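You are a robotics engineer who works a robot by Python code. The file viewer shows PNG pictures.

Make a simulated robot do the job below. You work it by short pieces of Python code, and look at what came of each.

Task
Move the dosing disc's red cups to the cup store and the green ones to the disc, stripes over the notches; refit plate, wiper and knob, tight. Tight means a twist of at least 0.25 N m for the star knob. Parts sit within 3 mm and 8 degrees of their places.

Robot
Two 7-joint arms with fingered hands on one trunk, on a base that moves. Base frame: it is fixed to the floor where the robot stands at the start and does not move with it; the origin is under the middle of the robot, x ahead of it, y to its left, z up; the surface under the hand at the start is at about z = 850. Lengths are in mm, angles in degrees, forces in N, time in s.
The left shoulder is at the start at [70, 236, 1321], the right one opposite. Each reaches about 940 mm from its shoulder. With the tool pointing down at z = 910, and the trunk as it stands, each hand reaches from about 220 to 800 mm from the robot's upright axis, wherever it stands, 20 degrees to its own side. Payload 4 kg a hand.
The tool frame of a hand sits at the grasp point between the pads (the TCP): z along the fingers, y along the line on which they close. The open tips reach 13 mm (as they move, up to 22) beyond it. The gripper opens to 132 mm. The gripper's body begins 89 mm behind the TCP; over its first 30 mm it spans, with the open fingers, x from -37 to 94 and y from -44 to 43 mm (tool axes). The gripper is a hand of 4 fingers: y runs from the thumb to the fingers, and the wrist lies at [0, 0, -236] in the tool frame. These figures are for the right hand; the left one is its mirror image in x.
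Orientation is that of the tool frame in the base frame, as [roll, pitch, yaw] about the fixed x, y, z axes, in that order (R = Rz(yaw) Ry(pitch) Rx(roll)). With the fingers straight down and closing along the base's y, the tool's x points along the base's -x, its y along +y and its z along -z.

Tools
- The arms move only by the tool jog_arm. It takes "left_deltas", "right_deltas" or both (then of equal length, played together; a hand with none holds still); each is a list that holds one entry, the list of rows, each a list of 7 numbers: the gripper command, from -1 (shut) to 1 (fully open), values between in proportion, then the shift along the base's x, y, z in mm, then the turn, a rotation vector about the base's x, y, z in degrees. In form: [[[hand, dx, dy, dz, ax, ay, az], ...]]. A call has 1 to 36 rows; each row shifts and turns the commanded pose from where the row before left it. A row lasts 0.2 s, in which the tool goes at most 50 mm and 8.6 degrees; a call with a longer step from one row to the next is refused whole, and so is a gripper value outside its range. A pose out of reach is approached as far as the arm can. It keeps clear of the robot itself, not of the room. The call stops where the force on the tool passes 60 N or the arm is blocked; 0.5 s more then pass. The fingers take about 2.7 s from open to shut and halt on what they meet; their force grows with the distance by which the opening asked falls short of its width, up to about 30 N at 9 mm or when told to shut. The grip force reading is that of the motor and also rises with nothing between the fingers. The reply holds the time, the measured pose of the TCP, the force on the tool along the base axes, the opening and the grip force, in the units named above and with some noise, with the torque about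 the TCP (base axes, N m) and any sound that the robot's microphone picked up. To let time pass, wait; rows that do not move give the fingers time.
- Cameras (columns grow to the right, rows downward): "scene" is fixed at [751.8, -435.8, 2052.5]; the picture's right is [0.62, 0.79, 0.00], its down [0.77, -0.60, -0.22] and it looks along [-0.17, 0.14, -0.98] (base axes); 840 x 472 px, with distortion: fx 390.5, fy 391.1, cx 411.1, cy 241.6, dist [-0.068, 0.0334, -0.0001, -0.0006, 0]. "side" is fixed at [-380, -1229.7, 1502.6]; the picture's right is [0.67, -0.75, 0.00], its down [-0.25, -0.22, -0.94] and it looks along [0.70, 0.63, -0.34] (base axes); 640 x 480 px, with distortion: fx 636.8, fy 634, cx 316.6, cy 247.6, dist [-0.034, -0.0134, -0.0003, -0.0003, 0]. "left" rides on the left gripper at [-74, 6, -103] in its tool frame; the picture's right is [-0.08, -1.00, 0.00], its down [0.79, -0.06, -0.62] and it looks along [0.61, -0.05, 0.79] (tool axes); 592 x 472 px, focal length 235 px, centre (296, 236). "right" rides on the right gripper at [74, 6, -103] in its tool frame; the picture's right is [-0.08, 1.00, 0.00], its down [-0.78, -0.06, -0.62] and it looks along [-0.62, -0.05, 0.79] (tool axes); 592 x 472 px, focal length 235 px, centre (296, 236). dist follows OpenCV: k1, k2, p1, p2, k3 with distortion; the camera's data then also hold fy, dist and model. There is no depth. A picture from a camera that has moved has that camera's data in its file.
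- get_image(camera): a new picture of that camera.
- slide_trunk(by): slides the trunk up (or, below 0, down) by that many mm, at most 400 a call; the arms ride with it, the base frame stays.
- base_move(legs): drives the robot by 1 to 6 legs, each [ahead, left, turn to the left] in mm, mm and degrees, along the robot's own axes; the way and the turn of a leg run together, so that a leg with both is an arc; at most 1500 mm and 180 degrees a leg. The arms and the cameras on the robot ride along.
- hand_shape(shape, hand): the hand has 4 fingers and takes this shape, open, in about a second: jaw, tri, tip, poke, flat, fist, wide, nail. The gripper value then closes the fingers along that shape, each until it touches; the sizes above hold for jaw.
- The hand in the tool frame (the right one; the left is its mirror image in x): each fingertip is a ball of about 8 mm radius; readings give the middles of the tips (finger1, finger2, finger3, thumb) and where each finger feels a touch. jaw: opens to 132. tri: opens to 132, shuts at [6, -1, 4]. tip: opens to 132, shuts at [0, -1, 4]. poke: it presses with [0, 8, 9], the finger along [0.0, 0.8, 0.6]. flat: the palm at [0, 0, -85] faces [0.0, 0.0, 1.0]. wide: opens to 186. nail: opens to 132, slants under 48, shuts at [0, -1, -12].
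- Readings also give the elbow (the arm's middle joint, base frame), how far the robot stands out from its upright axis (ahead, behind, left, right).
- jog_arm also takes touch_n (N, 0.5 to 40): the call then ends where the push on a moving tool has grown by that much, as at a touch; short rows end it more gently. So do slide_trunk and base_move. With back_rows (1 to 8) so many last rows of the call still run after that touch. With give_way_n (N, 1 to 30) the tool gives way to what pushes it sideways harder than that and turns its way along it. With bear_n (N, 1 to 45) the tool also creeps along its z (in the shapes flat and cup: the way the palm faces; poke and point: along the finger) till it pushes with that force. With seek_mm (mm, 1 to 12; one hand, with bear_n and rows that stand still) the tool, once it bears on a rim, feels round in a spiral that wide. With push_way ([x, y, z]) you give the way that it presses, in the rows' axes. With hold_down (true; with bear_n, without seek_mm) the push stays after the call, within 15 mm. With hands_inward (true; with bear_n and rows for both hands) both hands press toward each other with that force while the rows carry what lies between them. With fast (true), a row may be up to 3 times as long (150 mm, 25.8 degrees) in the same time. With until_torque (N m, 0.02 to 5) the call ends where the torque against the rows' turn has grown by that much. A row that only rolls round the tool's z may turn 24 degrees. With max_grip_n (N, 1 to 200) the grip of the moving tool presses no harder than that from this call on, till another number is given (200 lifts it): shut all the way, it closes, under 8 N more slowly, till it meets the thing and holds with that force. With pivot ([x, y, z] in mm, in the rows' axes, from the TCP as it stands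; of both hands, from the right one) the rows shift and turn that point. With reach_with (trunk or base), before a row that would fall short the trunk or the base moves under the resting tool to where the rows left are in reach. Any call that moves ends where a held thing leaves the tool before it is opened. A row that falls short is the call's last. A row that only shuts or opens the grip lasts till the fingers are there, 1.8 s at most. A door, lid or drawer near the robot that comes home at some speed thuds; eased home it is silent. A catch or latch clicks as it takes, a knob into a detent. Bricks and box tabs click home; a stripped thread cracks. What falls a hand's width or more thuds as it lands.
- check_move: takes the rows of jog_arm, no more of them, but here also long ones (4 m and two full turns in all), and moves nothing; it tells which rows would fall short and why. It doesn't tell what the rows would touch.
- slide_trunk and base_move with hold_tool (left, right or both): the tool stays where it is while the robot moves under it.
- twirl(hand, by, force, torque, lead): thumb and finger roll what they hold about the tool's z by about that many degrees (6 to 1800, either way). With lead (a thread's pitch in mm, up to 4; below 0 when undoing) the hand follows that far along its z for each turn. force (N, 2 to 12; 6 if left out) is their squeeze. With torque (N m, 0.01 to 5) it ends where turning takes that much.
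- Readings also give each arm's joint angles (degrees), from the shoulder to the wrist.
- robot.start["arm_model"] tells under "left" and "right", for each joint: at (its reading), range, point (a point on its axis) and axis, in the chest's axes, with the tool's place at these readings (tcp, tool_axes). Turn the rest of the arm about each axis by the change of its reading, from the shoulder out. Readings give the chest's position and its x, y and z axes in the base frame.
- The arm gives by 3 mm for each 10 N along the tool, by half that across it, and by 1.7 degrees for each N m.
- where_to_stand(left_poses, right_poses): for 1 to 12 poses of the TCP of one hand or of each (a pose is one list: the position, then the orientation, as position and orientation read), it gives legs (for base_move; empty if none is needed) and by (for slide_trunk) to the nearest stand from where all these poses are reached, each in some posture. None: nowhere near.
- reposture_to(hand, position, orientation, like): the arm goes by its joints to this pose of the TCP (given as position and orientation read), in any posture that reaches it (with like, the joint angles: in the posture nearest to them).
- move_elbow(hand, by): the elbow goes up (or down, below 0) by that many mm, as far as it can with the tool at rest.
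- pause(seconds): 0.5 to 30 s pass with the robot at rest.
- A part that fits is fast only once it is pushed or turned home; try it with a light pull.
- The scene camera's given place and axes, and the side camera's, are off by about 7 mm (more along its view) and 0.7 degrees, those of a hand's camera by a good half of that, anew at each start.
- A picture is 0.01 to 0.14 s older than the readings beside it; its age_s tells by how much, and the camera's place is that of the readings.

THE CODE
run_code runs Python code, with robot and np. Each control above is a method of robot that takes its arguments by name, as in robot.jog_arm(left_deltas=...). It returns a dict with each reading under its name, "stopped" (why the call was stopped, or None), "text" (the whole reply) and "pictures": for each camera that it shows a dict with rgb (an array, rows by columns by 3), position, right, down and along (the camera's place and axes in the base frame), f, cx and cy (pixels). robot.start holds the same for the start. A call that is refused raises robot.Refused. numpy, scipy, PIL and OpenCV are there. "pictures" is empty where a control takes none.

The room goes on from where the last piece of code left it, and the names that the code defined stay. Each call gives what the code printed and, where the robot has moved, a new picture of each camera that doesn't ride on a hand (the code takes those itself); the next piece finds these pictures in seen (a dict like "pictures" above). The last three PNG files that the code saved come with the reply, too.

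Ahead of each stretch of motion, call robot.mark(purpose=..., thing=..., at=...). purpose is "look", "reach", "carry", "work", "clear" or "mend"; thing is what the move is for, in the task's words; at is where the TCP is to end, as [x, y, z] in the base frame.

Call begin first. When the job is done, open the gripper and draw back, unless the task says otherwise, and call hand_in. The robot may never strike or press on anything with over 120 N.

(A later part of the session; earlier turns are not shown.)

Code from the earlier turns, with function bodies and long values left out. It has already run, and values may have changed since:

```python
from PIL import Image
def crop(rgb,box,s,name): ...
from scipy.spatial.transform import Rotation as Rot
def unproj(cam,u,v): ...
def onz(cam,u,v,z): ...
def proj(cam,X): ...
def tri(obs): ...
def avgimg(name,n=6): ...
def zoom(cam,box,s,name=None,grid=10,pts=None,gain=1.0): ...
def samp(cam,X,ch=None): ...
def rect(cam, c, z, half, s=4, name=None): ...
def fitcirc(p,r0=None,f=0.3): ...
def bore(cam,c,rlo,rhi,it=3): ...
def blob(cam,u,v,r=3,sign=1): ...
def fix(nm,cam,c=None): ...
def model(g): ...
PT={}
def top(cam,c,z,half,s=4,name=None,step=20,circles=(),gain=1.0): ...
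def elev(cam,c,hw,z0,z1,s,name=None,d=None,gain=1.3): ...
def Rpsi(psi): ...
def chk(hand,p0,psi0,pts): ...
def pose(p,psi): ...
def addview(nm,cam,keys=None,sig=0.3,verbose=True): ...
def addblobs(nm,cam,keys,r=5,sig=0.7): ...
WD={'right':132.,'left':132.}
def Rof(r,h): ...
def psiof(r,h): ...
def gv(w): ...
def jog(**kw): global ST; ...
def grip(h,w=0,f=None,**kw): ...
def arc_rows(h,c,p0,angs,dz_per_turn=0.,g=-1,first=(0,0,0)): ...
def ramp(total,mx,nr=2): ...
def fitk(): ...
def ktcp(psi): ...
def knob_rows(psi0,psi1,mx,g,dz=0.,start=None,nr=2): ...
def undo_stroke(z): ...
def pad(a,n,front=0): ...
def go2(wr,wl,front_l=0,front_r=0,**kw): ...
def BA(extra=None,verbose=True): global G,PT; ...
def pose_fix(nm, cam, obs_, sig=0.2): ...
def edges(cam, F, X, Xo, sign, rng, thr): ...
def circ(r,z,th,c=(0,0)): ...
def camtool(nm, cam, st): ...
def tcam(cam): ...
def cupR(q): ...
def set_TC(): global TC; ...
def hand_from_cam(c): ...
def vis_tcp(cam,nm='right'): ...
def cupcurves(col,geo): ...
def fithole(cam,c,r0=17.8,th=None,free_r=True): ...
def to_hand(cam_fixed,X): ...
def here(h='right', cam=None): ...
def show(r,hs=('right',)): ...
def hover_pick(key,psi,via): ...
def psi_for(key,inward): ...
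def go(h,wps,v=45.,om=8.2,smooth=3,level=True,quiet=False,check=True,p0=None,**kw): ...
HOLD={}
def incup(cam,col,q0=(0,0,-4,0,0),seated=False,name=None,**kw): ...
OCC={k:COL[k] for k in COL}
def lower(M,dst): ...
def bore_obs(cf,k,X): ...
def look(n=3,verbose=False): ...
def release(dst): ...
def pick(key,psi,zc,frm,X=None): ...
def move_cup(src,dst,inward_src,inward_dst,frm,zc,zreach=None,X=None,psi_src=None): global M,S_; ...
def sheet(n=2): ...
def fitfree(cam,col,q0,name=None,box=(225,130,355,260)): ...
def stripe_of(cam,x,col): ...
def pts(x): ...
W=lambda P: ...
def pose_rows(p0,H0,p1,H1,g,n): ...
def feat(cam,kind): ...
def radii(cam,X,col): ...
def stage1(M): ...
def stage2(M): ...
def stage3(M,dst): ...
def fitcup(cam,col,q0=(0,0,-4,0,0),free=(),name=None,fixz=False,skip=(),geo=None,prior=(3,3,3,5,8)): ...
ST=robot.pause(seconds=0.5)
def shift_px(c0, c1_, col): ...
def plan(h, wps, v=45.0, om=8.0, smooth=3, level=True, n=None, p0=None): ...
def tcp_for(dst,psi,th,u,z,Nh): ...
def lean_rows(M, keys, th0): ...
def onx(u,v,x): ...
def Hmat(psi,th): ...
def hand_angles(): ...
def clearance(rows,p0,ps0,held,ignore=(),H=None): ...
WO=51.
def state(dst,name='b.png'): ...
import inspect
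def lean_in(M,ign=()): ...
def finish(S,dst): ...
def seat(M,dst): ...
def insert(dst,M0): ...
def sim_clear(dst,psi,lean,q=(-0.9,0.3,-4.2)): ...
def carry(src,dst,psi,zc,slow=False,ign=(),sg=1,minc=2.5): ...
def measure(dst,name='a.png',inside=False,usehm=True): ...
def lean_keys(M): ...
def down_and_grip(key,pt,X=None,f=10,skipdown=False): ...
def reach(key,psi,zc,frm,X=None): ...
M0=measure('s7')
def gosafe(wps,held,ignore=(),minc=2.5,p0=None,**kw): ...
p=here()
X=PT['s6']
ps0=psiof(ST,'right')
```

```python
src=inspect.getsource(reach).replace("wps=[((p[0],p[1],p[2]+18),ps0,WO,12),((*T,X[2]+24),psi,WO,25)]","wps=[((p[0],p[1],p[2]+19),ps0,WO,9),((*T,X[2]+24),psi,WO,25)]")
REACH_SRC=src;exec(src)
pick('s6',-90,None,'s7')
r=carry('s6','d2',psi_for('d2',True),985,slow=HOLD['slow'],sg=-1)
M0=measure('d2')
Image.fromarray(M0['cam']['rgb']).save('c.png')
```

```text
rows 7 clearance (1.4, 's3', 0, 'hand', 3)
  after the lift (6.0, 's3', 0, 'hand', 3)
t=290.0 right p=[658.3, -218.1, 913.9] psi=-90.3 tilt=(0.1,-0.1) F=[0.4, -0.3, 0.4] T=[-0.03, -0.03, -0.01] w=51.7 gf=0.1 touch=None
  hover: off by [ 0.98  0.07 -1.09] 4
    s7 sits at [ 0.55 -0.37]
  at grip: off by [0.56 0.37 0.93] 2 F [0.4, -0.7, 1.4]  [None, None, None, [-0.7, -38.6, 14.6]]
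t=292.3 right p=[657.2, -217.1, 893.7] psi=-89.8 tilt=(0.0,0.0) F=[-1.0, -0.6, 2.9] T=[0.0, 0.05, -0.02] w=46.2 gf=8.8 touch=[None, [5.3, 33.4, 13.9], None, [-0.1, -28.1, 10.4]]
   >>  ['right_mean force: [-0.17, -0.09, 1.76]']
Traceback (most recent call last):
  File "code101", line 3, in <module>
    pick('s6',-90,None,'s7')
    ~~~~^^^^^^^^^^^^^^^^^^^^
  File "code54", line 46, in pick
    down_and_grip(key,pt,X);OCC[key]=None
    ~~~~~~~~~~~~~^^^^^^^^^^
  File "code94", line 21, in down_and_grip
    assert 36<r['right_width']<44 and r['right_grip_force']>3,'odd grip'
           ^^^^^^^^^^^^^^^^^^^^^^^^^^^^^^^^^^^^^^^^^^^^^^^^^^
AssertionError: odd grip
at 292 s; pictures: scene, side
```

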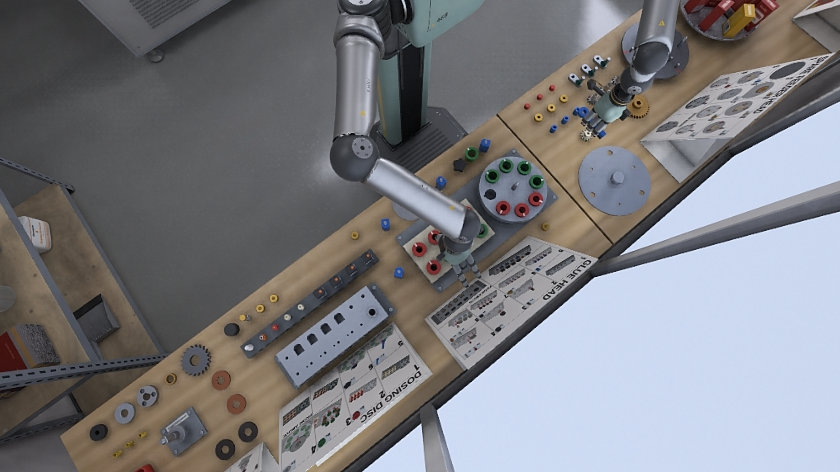

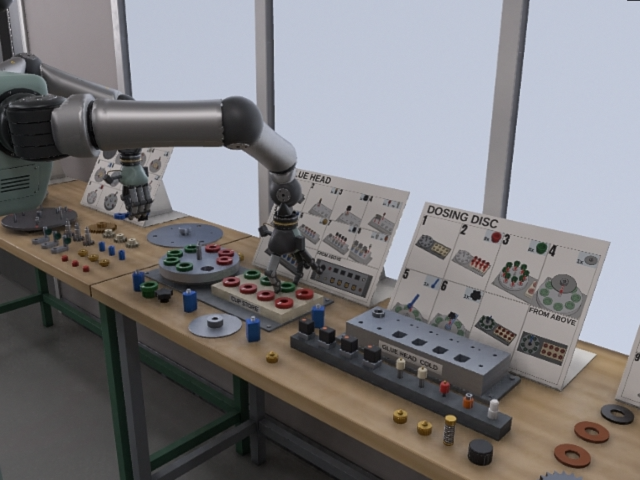

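```python
def after_close(X):
    r=ST
    for i in range(2):
        if r['right_grip_force']<3 or r['right_width']>42.8:
            r=jog(right=[[-1,0,0,1.0,0,0,0],[-1,0,0,0,0,0,0]]);show(r)
    assert 36<r['right_width']<43.5 and r['right_grip_force']>3,'odd grip'
    c,c1,p1,nobs=look(4);HOLD['z']=X[2]-p1[2];HOLD.pop('hm',None);HOLD['cam0']=c
    f=incup(c,HOLD['col'],q0=(0,0,HOLD['z'],0,0),seated=True,free=('R',),fixz=True,prior=(3,3,1,1,1));HOLD['q']=f['q'];HOLD['stripe']=f['stripe']
    tc=r.get('right_touch') or [];HOLD['slow']=any(t is not None and t[2]>10 for t in tc)
    print('  in hand',f['q'].round(2),round(f['stripe'],1),'slow',HOLD['slow'])
    return c
def down_and_grip(key,pt,X=None,f=10,skipdown=False):
    X=PT[key] if X is None else X;ps=psiof(ST,'right');ey=np.array([-np.sin(np.radians(ps)),np.cos(np.radians(ps))])
    T=np.r_[X[:2]+0.4*ey,X[2]+3.5];r=ST
    if not skipdown:
        d=0.75*(T[:2]-pt[:2]);dz=T[2]-pt[2]
        n=int(np.ceil((-dz-3)/5.))
        rows=[[gv(WO),*(d/2 if i<2 else (0,0)),(dz+3)/n,0,0,0] for i in range(n)]+[[gv(WO),0,0,-3,0,0,0]]
        r=jog(right=rows,touch_n=6.0)
    c,c1,p1,nobs=look();e=p1-T;Fz=r['right_force'][2];tc=r.get('right_touch') or []
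    print('  at grip: off by',e.round(2),nobs,'F',r['right_force'],(r['stopped'] or '')[:18],tc)
    assert e[2]<2.6 and np.linalg.norm(e[:2])<3.2,'not down'
    ex=hand_from_cam(c1)[1][:,0];lat=e[:2]@ex[:2];rows=[]
    touching=any(t is not None for t in tc)
    dzz=0.
    if not touching and e[2]>1.0: dzz=-(e[2]-0.6)
    if Fz>3.0 and not r['stopped']: dzz=0.3*(Fz-1.5)
    if abs(lat)>1.3 or dzz: rows=[[gv(WO),*(-0.6*e[:2]),dzz,0,0,0]]
    r=jog(right=rows+[[-1,0,0,0,0,0,0]],max_grip_n=f);show(r);WD['right']=0
    return after_close(X)
after_close(HOLD['X']);OCC['s6']=None
r=carry('s6','d2',psi_for('d2',True),985,slow=HOLD['slow'],sg=-1)
M0=measure('d2')
Image.fromarray(M0['cam']['rgb']).save('c.png')
```

```text
t=293.2 right p=[657.2, -217.1, 893.4] psi=-89.8 tilt=(0.1,0.0) F=[-1.6, 0.9, -0.1] T=[0.03, -0.03, 0.02] w=41.0 gf=10.1 touch=[None, [-1.3, 23.2, 4.8], None, [0.2, -21.2, 3.4]]
  in hand [ 0.79  1.01 -4.28 -1.22 -0.64] 271.0 slow False
  rows 17 clearance (7.5, 's2', 0, 'hand', 3)
t=297.7 right p=[587.4, -4.0, 938.6] psi=-24.2 tilt=(4.3,10.0) F=[-0.1, 0.1, -0.7] T=[0.0, 0.0, 0.01] w=40.9 gf=10.1 touch=[None, [-1.6, 22.9, 3.5], None, [-0.1, -21.3, 3.8]]
  refit z [ 0.2   1.44 -3.18 -1.33  0.25]
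  t 297.7 in hand [ 0.21  1.45 -3.18 -1.21  0.19] R 21.66 moved px [1.24 0.09]; low edge (u,v,z) [  0.91 -17.95   7.11] (hole-model [-0.25 -0.  ]) turn 1.0 lm 2 F [-0.1, 0.1, -0.7] w 40.9 gf 10.1
at 298 s; pictures: scene, side, a.png, c.png
```

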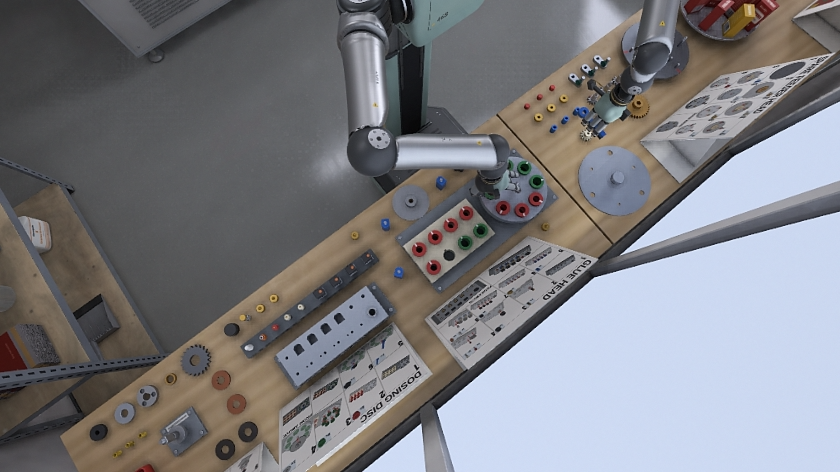

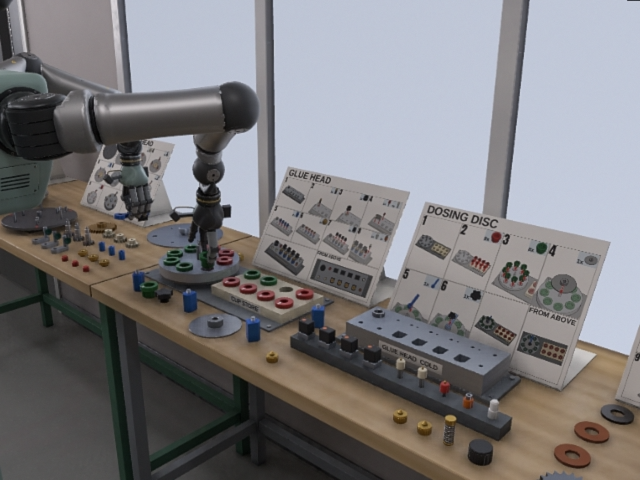

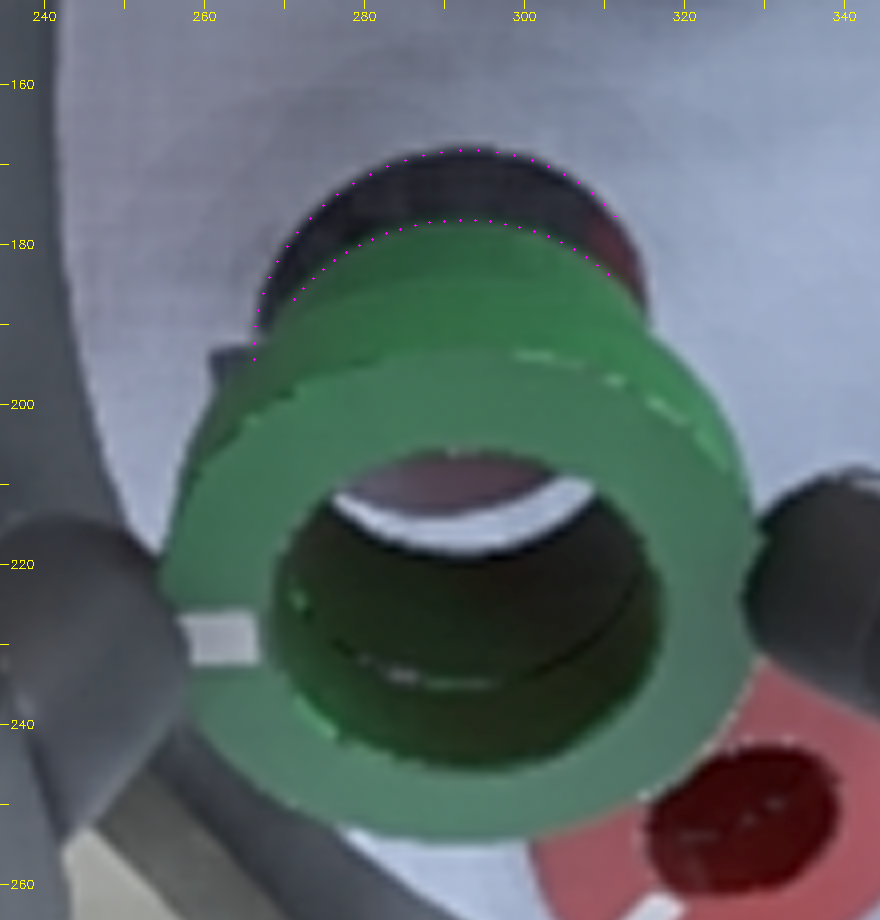

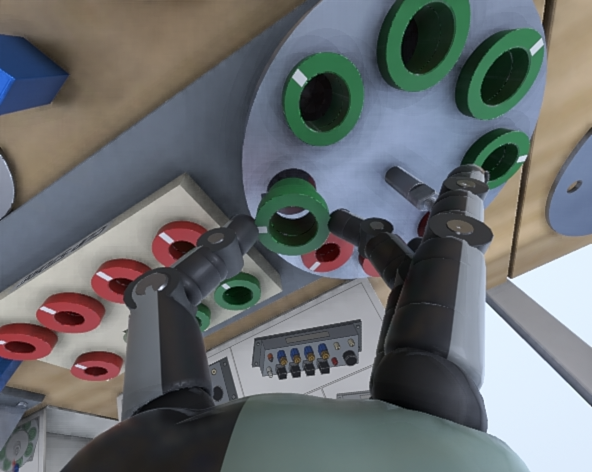

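```python
S=insert('d2',M0)
pick('d3',psi_for('d3',True),None,'d2')
r=carry('d3','s6',-90,985,slow=HOLD['slow'],sg=-1)
M0=measure('s6')
Image.fromarray(M0['cam']['rgb']).save('c.png')
```

```text
t 299.3 in hand [ 0.44  1.75 -3.18  0.21 -0.31] R 21.73 moved px [0.54 0.36]; low edge (u,v,z) [  0.28 -15.99  -5.48] (hole-model [nan nan]) turn -0.1 lm 5 F [1.3, 0.4, -0.2] w 40.9 gf 9.6
t=301.4 right p=[590.6, 2.4, 910.7] psi=-23.0 tilt=(-0.3,-0.1) F=[0.8, 0.4, 0.0] T=[0.03, -0.03, 0.0] w=40.9 gf=9.6 touch=[None, [-0.3, 24.1, 4.0], None, [0.0, -19.5, 2.7]]
   >> stopped in row 7 (right hand): the force on the tool changed by as much as was asked; the commanded pose now l []
  cup top - seat [-0.19  0.14  0.75] turn 0.3 in hand [ 0.57  1.89 -3.18 -0.53 -0.57] R 21.62 err 0.13 moved px [1.   0.71]
  rows 10 clearance (5.4, 'disc', 0, 'hand', 0)
t=305.2 right p=[648.4, 5.6, 927.5] psi=22.1 tilt=(-0.1,0.1) F=[-0.5, 0.8, 0.0] T=[0.0, 0.02, -0.01] w=51.2 gf=0.0 touch=None
    d2 sits at [-0.12 -0.14]
  hover: off by [-0.96  1.02 -1.63] 3
  at grip: off by [0.36 0.38 0.37] 3 F [0.0, 0.1, 0.6]  []
t=308.0 right p=[649.0, 5.2, 910.0] psi=21.9 tilt=(-0.3,-0.1) F=[0.8, 0.2, -0.3] T=[0.04, 0.01, 0.03] w=39.8 gf=7.1 touch=[None, [0.5, 22.0, 5.8], None, [1.0, -21.7, 3.4]]
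   >>  ['right_mean force: [0.17, -0.02, -0.03]']
  in hand [-0.87  0.02 -3.95 -0.28 -0.68] 271.1 slow False
  rows 23 clearance (3.9, 'disc', 0, 'hand', 0)
t=313.1 right p=[650.1, -218.4, 922.2] psi=-91.6 tilt=(11.0,-0.5) F=[-0.5, 0.1, 0.2] T=[-0.02, 0.02, -0.01] w=38.6 gf=4.6 touch=[None, [2.4, 22.3, 5.1], None, [2.0, -22.2, 3.3]]
  refit z [-1.56  0.12 -4.72 -1.07 -0.31]
  t 313.1 in hand [-1.57  0.12 -4.72 -1.13 -0.33] R 21.8 moved px [ 0.17 -1.84]; low edge (u,v,z) [  0.11 -16.74   5.02] (hole-model [-0.08  0.02]) turn -0.9 lm 4 F [-0.5, 0.1, 0.2] w 38.6 gf 4.6
at 313 s; pictures: scene, side, b.png, a.png, c.png
```

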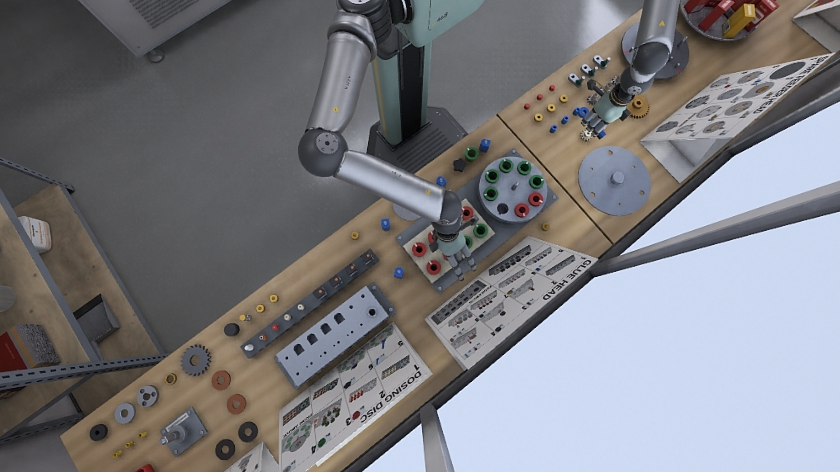

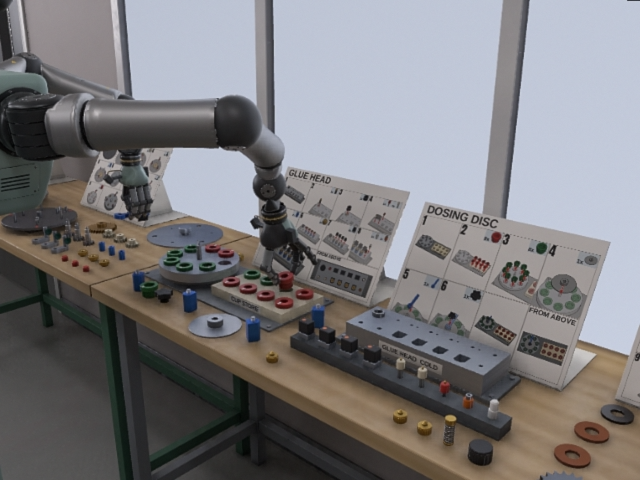

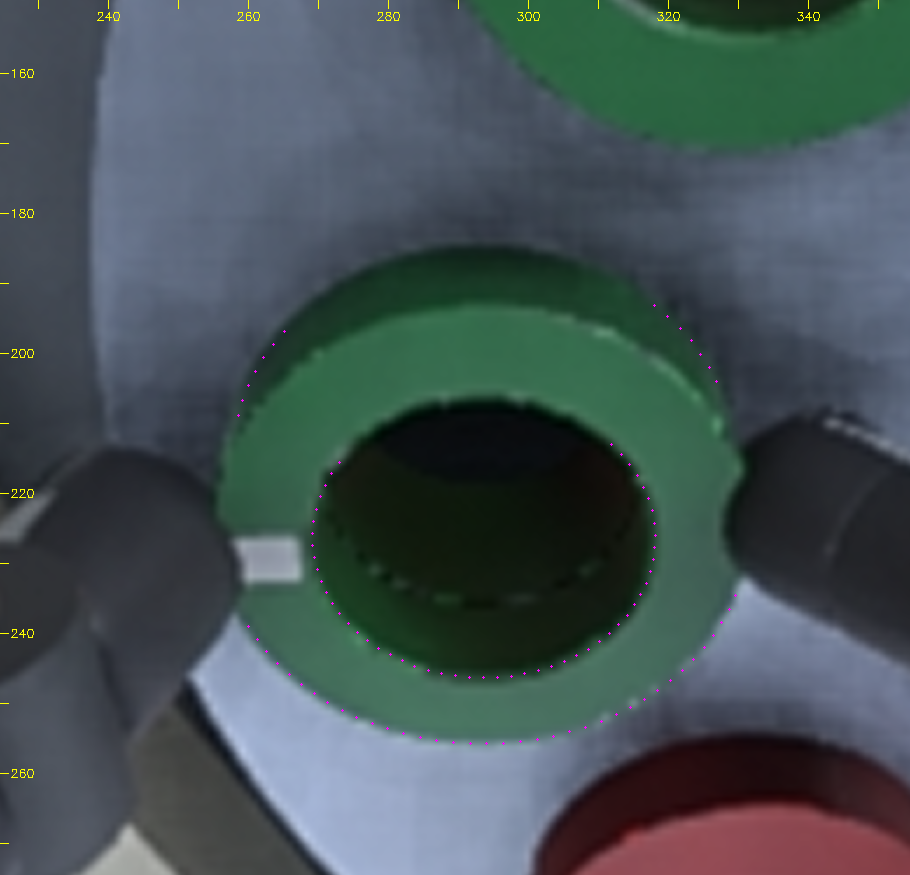

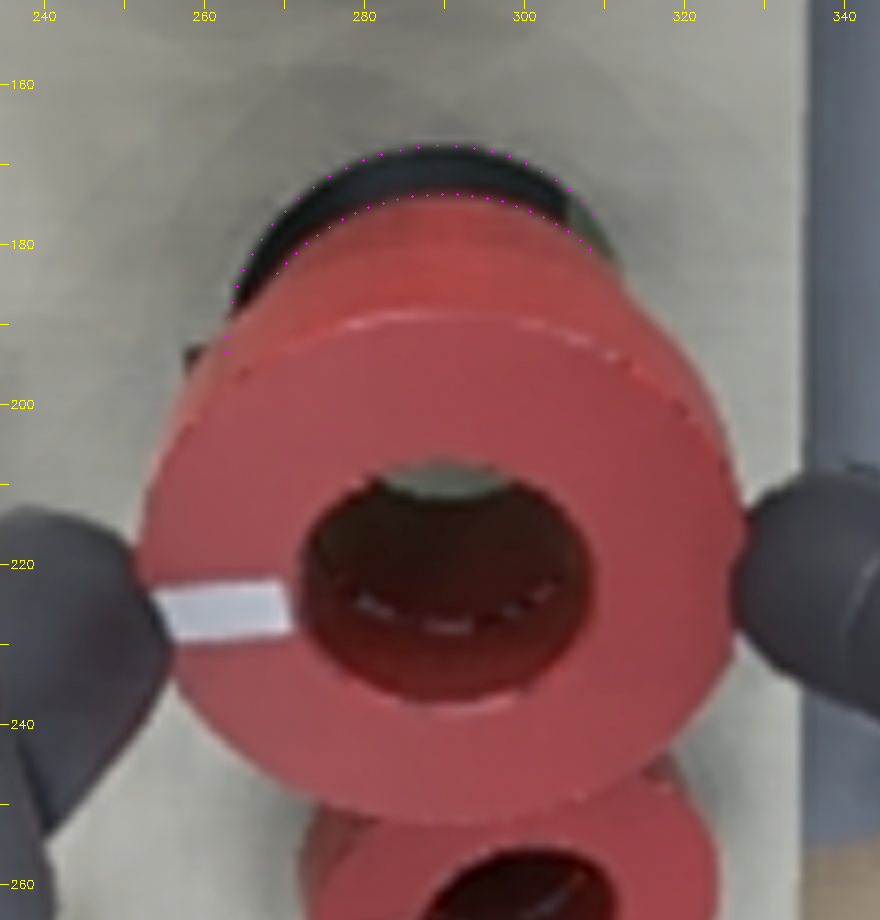

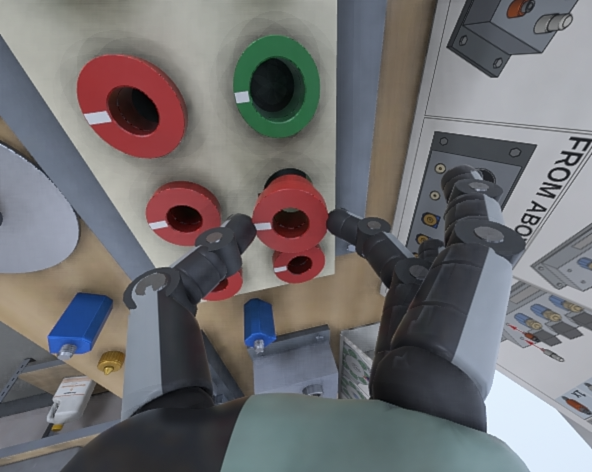

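```python
S=insert('s6',M0)
pick('s5',-90,None,'s6')
r=carry('s5','d3',psi_for('d3',True),985,slow=HOLD['slow'],sg=-1)
M0=measure('d3')
Image.fromarray(M0['cam']['rgb']).save('c.png')
```

```text
t 314.8 in hand [-1.53  0.08 -4.72 -0.39 -1.26] R 21.84 moved px [0.06 0.02]; low edge (u,v,z) [  0.49 -16.73  -4.84] (hole-model [nan nan]) turn -0.2 lm 4 F [-0.3, -1.0, -0.4] w 38.6 gf 4.4
t=317.0 right p=[657.1, -220.2, 894.0] psi=-92.6 tilt=(0.1,-0.2) F=[-0.8, -0.3, -0.8] T=[-0.02, 0.0, -0.01] w=39.7 gf=6.0 touch=[None, [1.0, 21.6, 4.7], None, [2.9, -21.8, 4.3]]
   >> stopped in row 7 (right hand): the force on the tool changed by as much as was asked; the commanded pose now l []
  cup top - seat [ 0.29 -0.82 -0.05] turn 0.5 in hand [-1.5  -0.08 -4.72 -0.59 -0.22] R 21.87 err 0.1 moved px [-0.29  0.26]
  rows 7 clearance (2.7, 's2', 0, 'hand', 3)
t=320.3 right p=[657.7, -153.4, 913.9] psi=-90.2 tilt=(0.3,-0.0) F=[0.2, 0.2, -0.2] T=[0.02, -0.02, 0.02] w=50.5 gf=0.1 touch=None
  hover: off by [-0.26  1.64  0.03] 4
    s6 sits at [ 0.27 -0.93]
  at grip: off by [0.59 0.44 1.23] 2 F [-0.4, -0.1, 0.2]  [None, None, None, [-0.5, -38.0, 13.9]]
t=322.6 right p=[656.4, -155.4, 894.5] psi=-90.3 tilt=(0.2,0.1) F=[-2.3, 0.2, 1.3] T=[-0.02, 0.07, -0.02] w=43.1 gf=7.0 touch=[None, None, None, [-0.1, -28.2, 8.8]]
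   >>  ['right_mean force: [-0.11, 0.09, 1.42]']
t=323.5 right p=[656.5, -155.1, 894.7] psi=-90.2 tilt=(0.2,0.1) F=[-1.8, -1.2, 0.8] T=[0.0, 0.01, 0.02] w=40.2 gf=10.5 touch=[None, [-0.3, 23.0, 5.5], None, [-0.4, -21.1, 3.0]]
  in hand [ 0.71  0.62 -4.78 -1.11 -2.89] 272.2 slow False
  rows 23 clearance (9.0, 's1', 0, 'hand', 3)
t=328.3 right p=[649.3, -1.7, 940.5] psi=20.0 tilt=(-3.5,10.5) F=[-0.5, 0.5, -0.6] T=[0.0, 0.02, 0.0] w=40.1 gf=10.2 touch=[None, [-0.5, 23.5, 5.3], None, [0.2, -20.6, 2.7]]
  refit z [ 0.16  1.26 -3.55 -1.84 -0.05]
  t 328.3 in hand [ 0.17  1.26 -3.55 -1.87 -0.07] R 21.72 moved px [ 0.4  -0.09]; low edge (u,v,z) [ -0.09 -15.48   8.44] (hole-model [-0.32 -0.38]) turn 1.7 lm 4 F [-0.5, 0.5, -0.6] w 40.1 gf 10.2
at 328 s; pictures: scene, side, b.png, a.png, c.png
```

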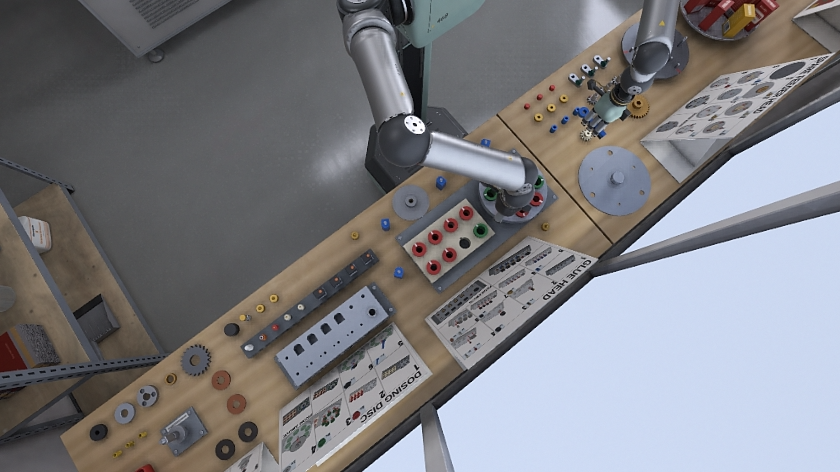

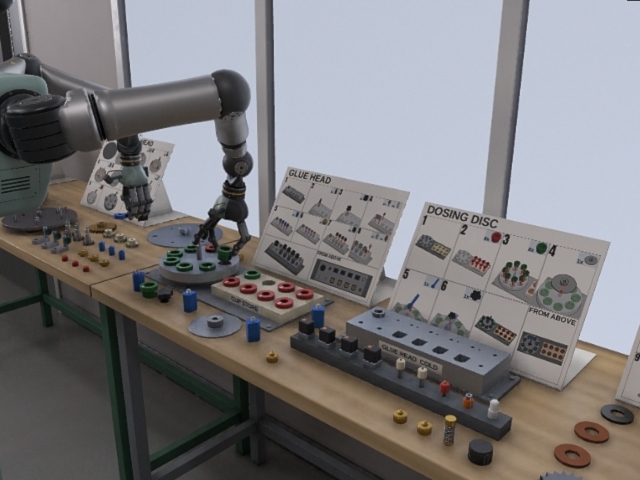

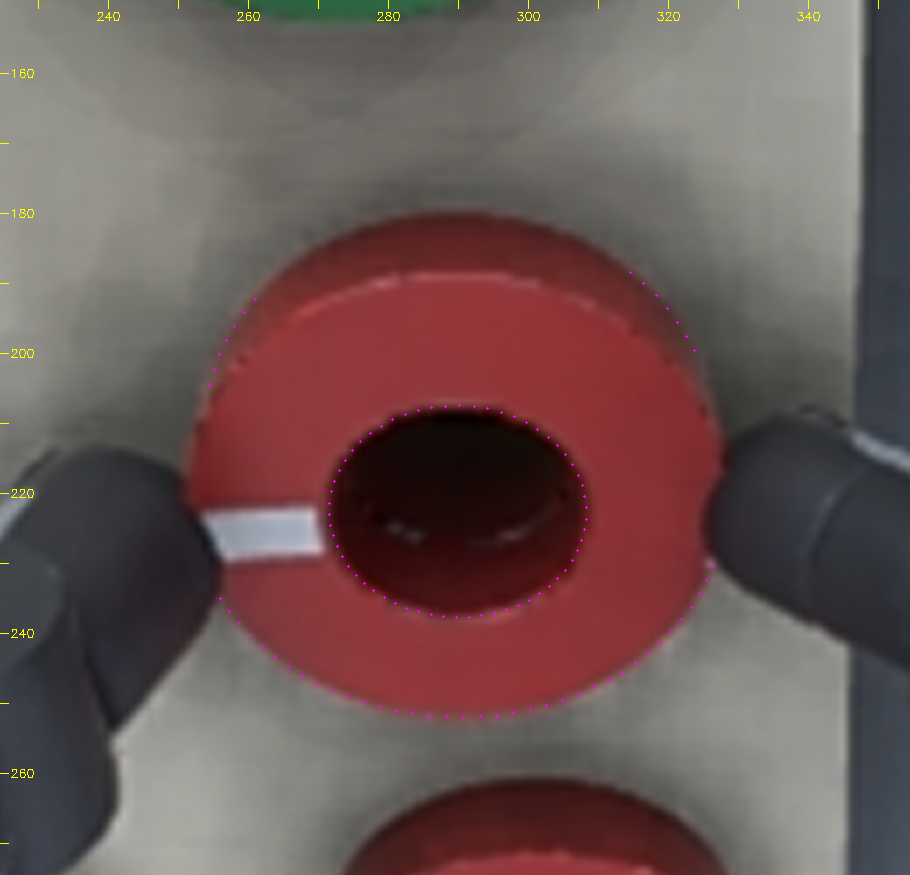

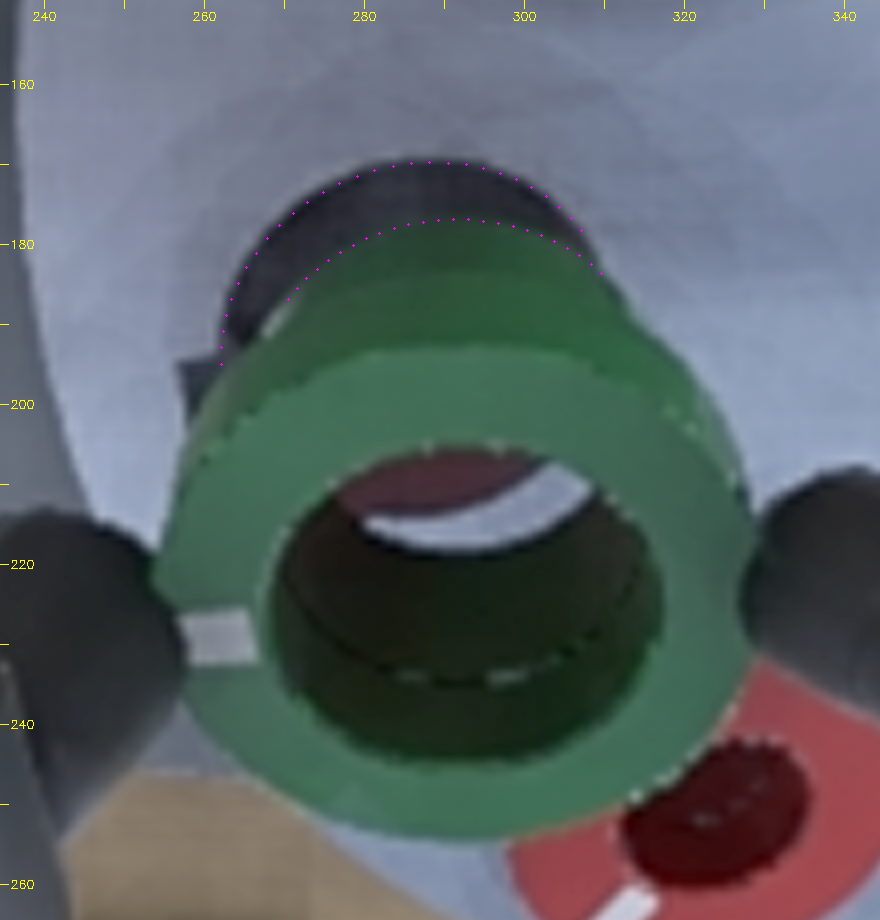

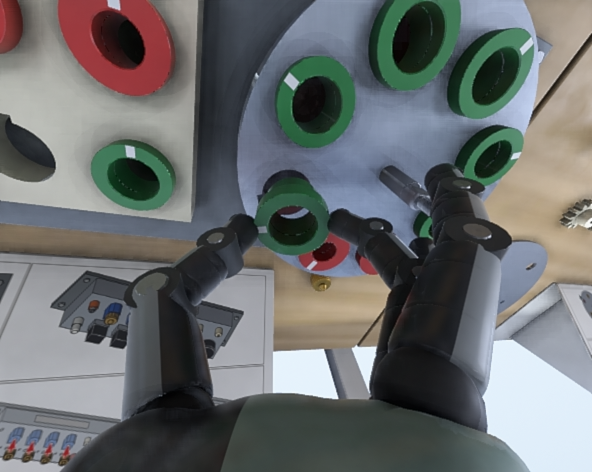

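```python
S=insert('d3',M0)
pick('d4',psi_for('d4',True),None,'d3')
r=carry('d4','s5',-90,985,slow=HOLD['slow'],sg=-1)
M0=measure('s5')
Image.fromarray(M0['cam']['rgb']).save('c.png')
```

```text
t 329.9 in hand [ 0.42  1.24 -3.55 -1.38 -1.08] R 21.68 moved px [-0.12  0.87]; low edge (u,v,z) [  0.03 -16.12  -6.41] (hole-model [nan nan]) turn 0.2 lm 5 F [0.3, 0.2, 0.5] w 40.1 gf 10.1
t=332.1 right p=[648.6, 1.8, 909.8] psi=21.9 tilt=(-0.2,0.1) F=[0.6, -0.6, 1.8] T=[0.04, 0.0, -0.02] w=39.7 gf=9.9 touch=[None, [-0.2, 23.4, 4.8], None, [0.2, -20.7, 3.6]]
   >> stopped in row 7 (right hand): the force on the tool changed by as much as was asked; the commanded pose now l []
  cup top - seat [-0.2   0.03  0.31] turn -1.0 in hand [ 0.    1.5  -3.55 -1.   -0.69] R 21.68 err 0.16 moved px [0.76 0.86]
  rows 10 clearance (3.9, 'disc', 0, 'hand', 0)
t=335.8 right p=[691.3, 44.2, 930.6] psi=67.2 tilt=(-0.2,0.4) F=[0.3, 0.2, 0.1] T=[0.01, 0.02, 0.0] w=51.9 gf=0.1 touch=None
    d3 sits at [0.54 0.54]
  hover: off by [ 0.81  0.06 -0.54] 2
  at grip: off by [-0.46 -1.08  0.89] 2 F [-0.5, 0.0, -1.5]  []
t=338.3 right p=[688.2, 43.1, 911.5] psi=67.1 tilt=(-0.1,0.3) F=[0.9, -0.7, -0.4] T=[-0.01, -0.01, 0.01] w=39.9 gf=10.2 touch=[None, [-0.6, 22.7, 5.1], None, [-1.3, -21.9, 5.3]]
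   >>  ['right_mean force: [0.17, -0.18, 0.09]']
  in hand [ 1.19 -0.33 -4.81  0.42  0.43] 271.1 slow False
  rows 29 clearance (5.0, 'stud', 4, 'hand', 14)
t=344.3 right p=[650.7, -154.4, 924.0] psi=-91.4 tilt=(11.2,-0.5) F=[-0.5, 0.6, 0.2] T=[-0.03, 0.01, -0.04] w=39.2 gf=4.3 touch=[None, [-1.8, 22.1, 5.3], None, [-1.3, -22.3, 4.4]]
  refit z [ 2.05  0.38 -6.22 -0.31  0.77]
  t 344.3 in hand [ 2.06  0.38 -6.22 -0.32  0.79] R 21.92 moved px [ 0.67 -0.51]; low edge (u,v,z) [  0.73 -15.51   5.53] (hole-model [0.02 0.03]) turn -0.3 lm 6 F [-0.5, 0.6, 0.2] w 39.2 gf 4.3
at 344 s; pictures: scene, side, b.png, a.png, c.png
```

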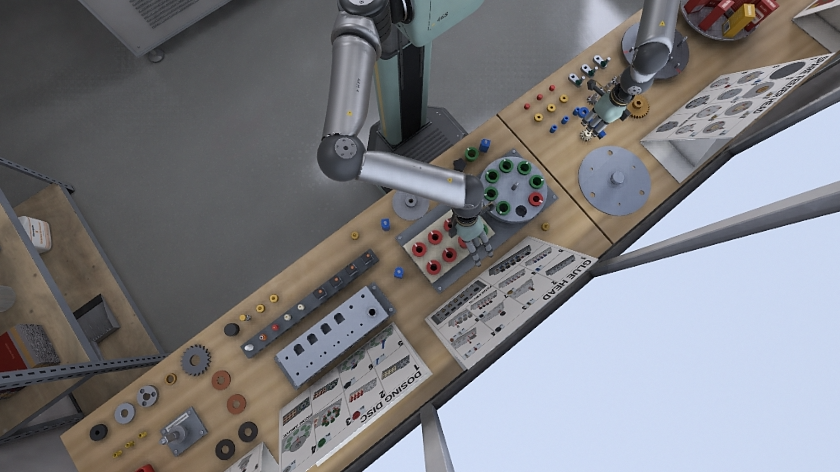

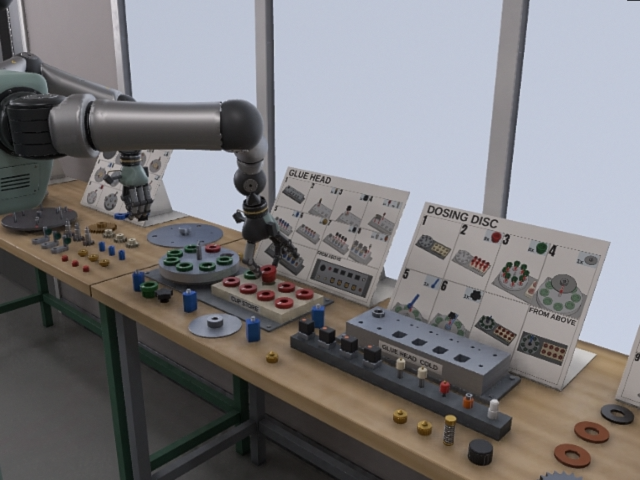

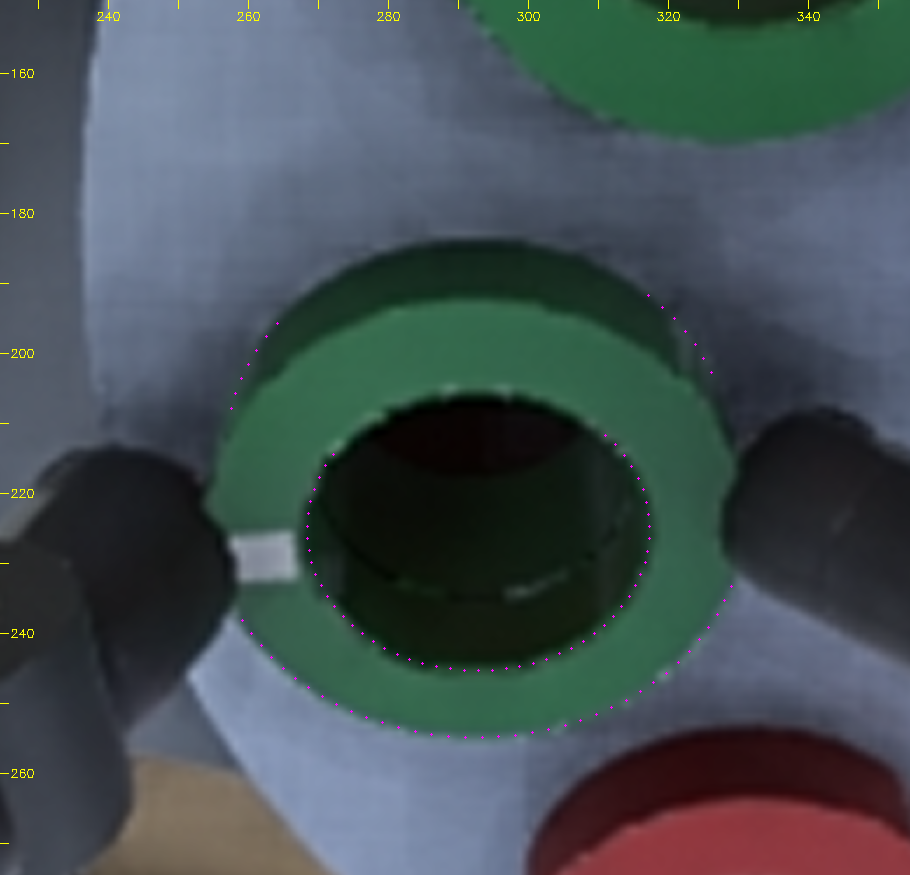

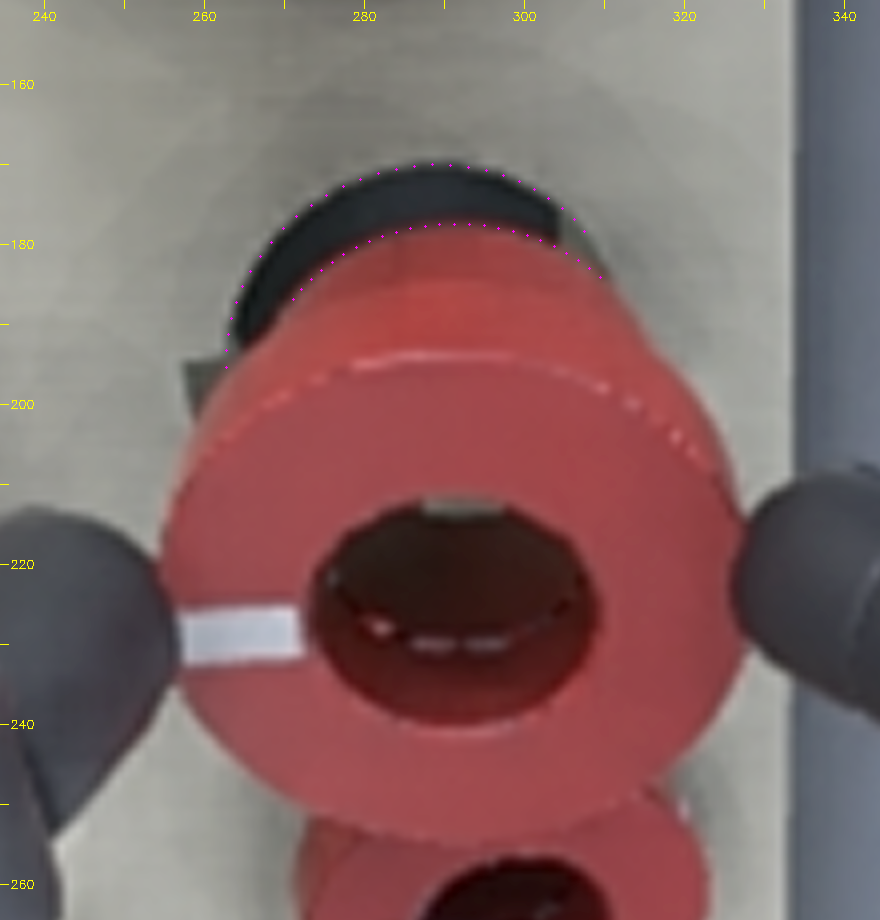

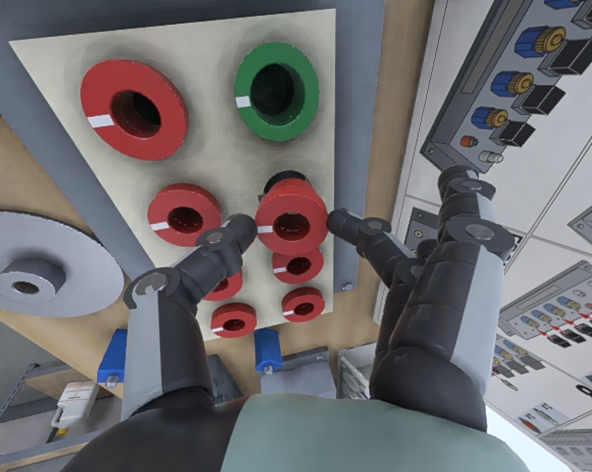

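```python
src=inspect.getsource(down_and_grip).replace("if not touching and e[2]>1.0: dzz=-(e[2]-0.6)","if not touching and e[2]>0.6: dzz=-(e[2]-0.1)")
DG_SRC=src;exec(src)
S=insert('s5',M0)
pick('s4',-90,None,'s5')
r=carry('s4','d4',psi_for('d4',True),985,slow=HOLD['slow'],sg=-1)
M0=measure('d4')
Image.fromarray(M0['cam']['rgb']).save('c.png')
```

```text
t 345.9 in hand [ 2.16  0.41 -6.22  0.41 -0.36] R 21.92 moved px [0.07 0.21]; low edge (u,v,z) [  0.83 -16.58  -6.4 ] (hole-model [nan nan]) turn 0.1 lm 3 F [0.4, 0.1, -0.5] w 39.2 gf 4.6
t=347.6 right p=[657.1, -152.6, 897.1] psi=-91.8 tilt=(0.1,-0.2) F=[0.8, -0.4, -0.6] T=[-0.01, 0.01, 0.02] w=39.2 gf=4.7 touch=[None, [-1.9, 21.5, 4.6], None, [-1.8, -22.8, 6.0]]
  cup top - seat [-0.5   0.04  0.82] turn -0.0 in hand [ 2.28  0.28 -6.22  0.52 -0.71] R 21.9 err 0.11 moved px [-0.06  0.41]
  rows 7 clearance (3.0, 's1', 0, 'hand', 3)
t=350.9 right p=[659.4, -94.1, 911.6] psi=-90.0 tilt=(0.1,-0.2) F=[0.3, 0.1, 0.3] T=[0.02, 0.03, 0.0] w=50.2 gf=0.1 touch=None
    s5 sits at [-0.28  0.41]
  hover: off by [ 0.19 -0.29 -2.7 ] 2
  at grip: off by [-0.86  1.06  0.71] 1 F [-1.1, 0.4, 0.9]  [None, [0.7, 32.9, 14.8], None, None]
t=353.4 right p=[657.7, -93.3, 893.6] psi=-90.0 tilt=(0.1,-0.2) F=[0.6, 0.2, 1.1] T=[0.01, -0.04, 0.01] w=39.6 gf=4.8 touch=[None, [-1.2, 22.1, 6.1], None, [-0.8, -22.0, 2.7]]
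   >>  ['right_mean force: [0.2, -0.05, 0.8]']
  in hand [ 1.02  0.25 -3.99 -0.31 -0.22] 270.9 slow False
  rows 28 clearance (7.8, 's0', 0, 'hand', 3)
t=359.5 right p=[697.1, 41.0, 937.7] psi=66.3 tilt=(-10.2,4.5) F=[-0.2, -0.1, -0.7] T=[0.01, -0.01, -0.01] w=39.8 gf=4.1 touch=[None, [-0.5, 21.8, 4.9], None, [-1.4, -21.7, 4.7]]
  t 359.5 in hand [ 1.59  0.42 -3.99 -0.21  0.82] R 21.82 moved px [0.35 0.45]; low edge (u,v,z) [  1.22 -17.04   6.19] (hole-model [0.2  0.35]) turn 1.1 lm 2 F [-0.2, -0.1, -0.7] w 39.8 gf 4.1
at 359 s; pictures: scene, side, b.png, a.png, c.png
```

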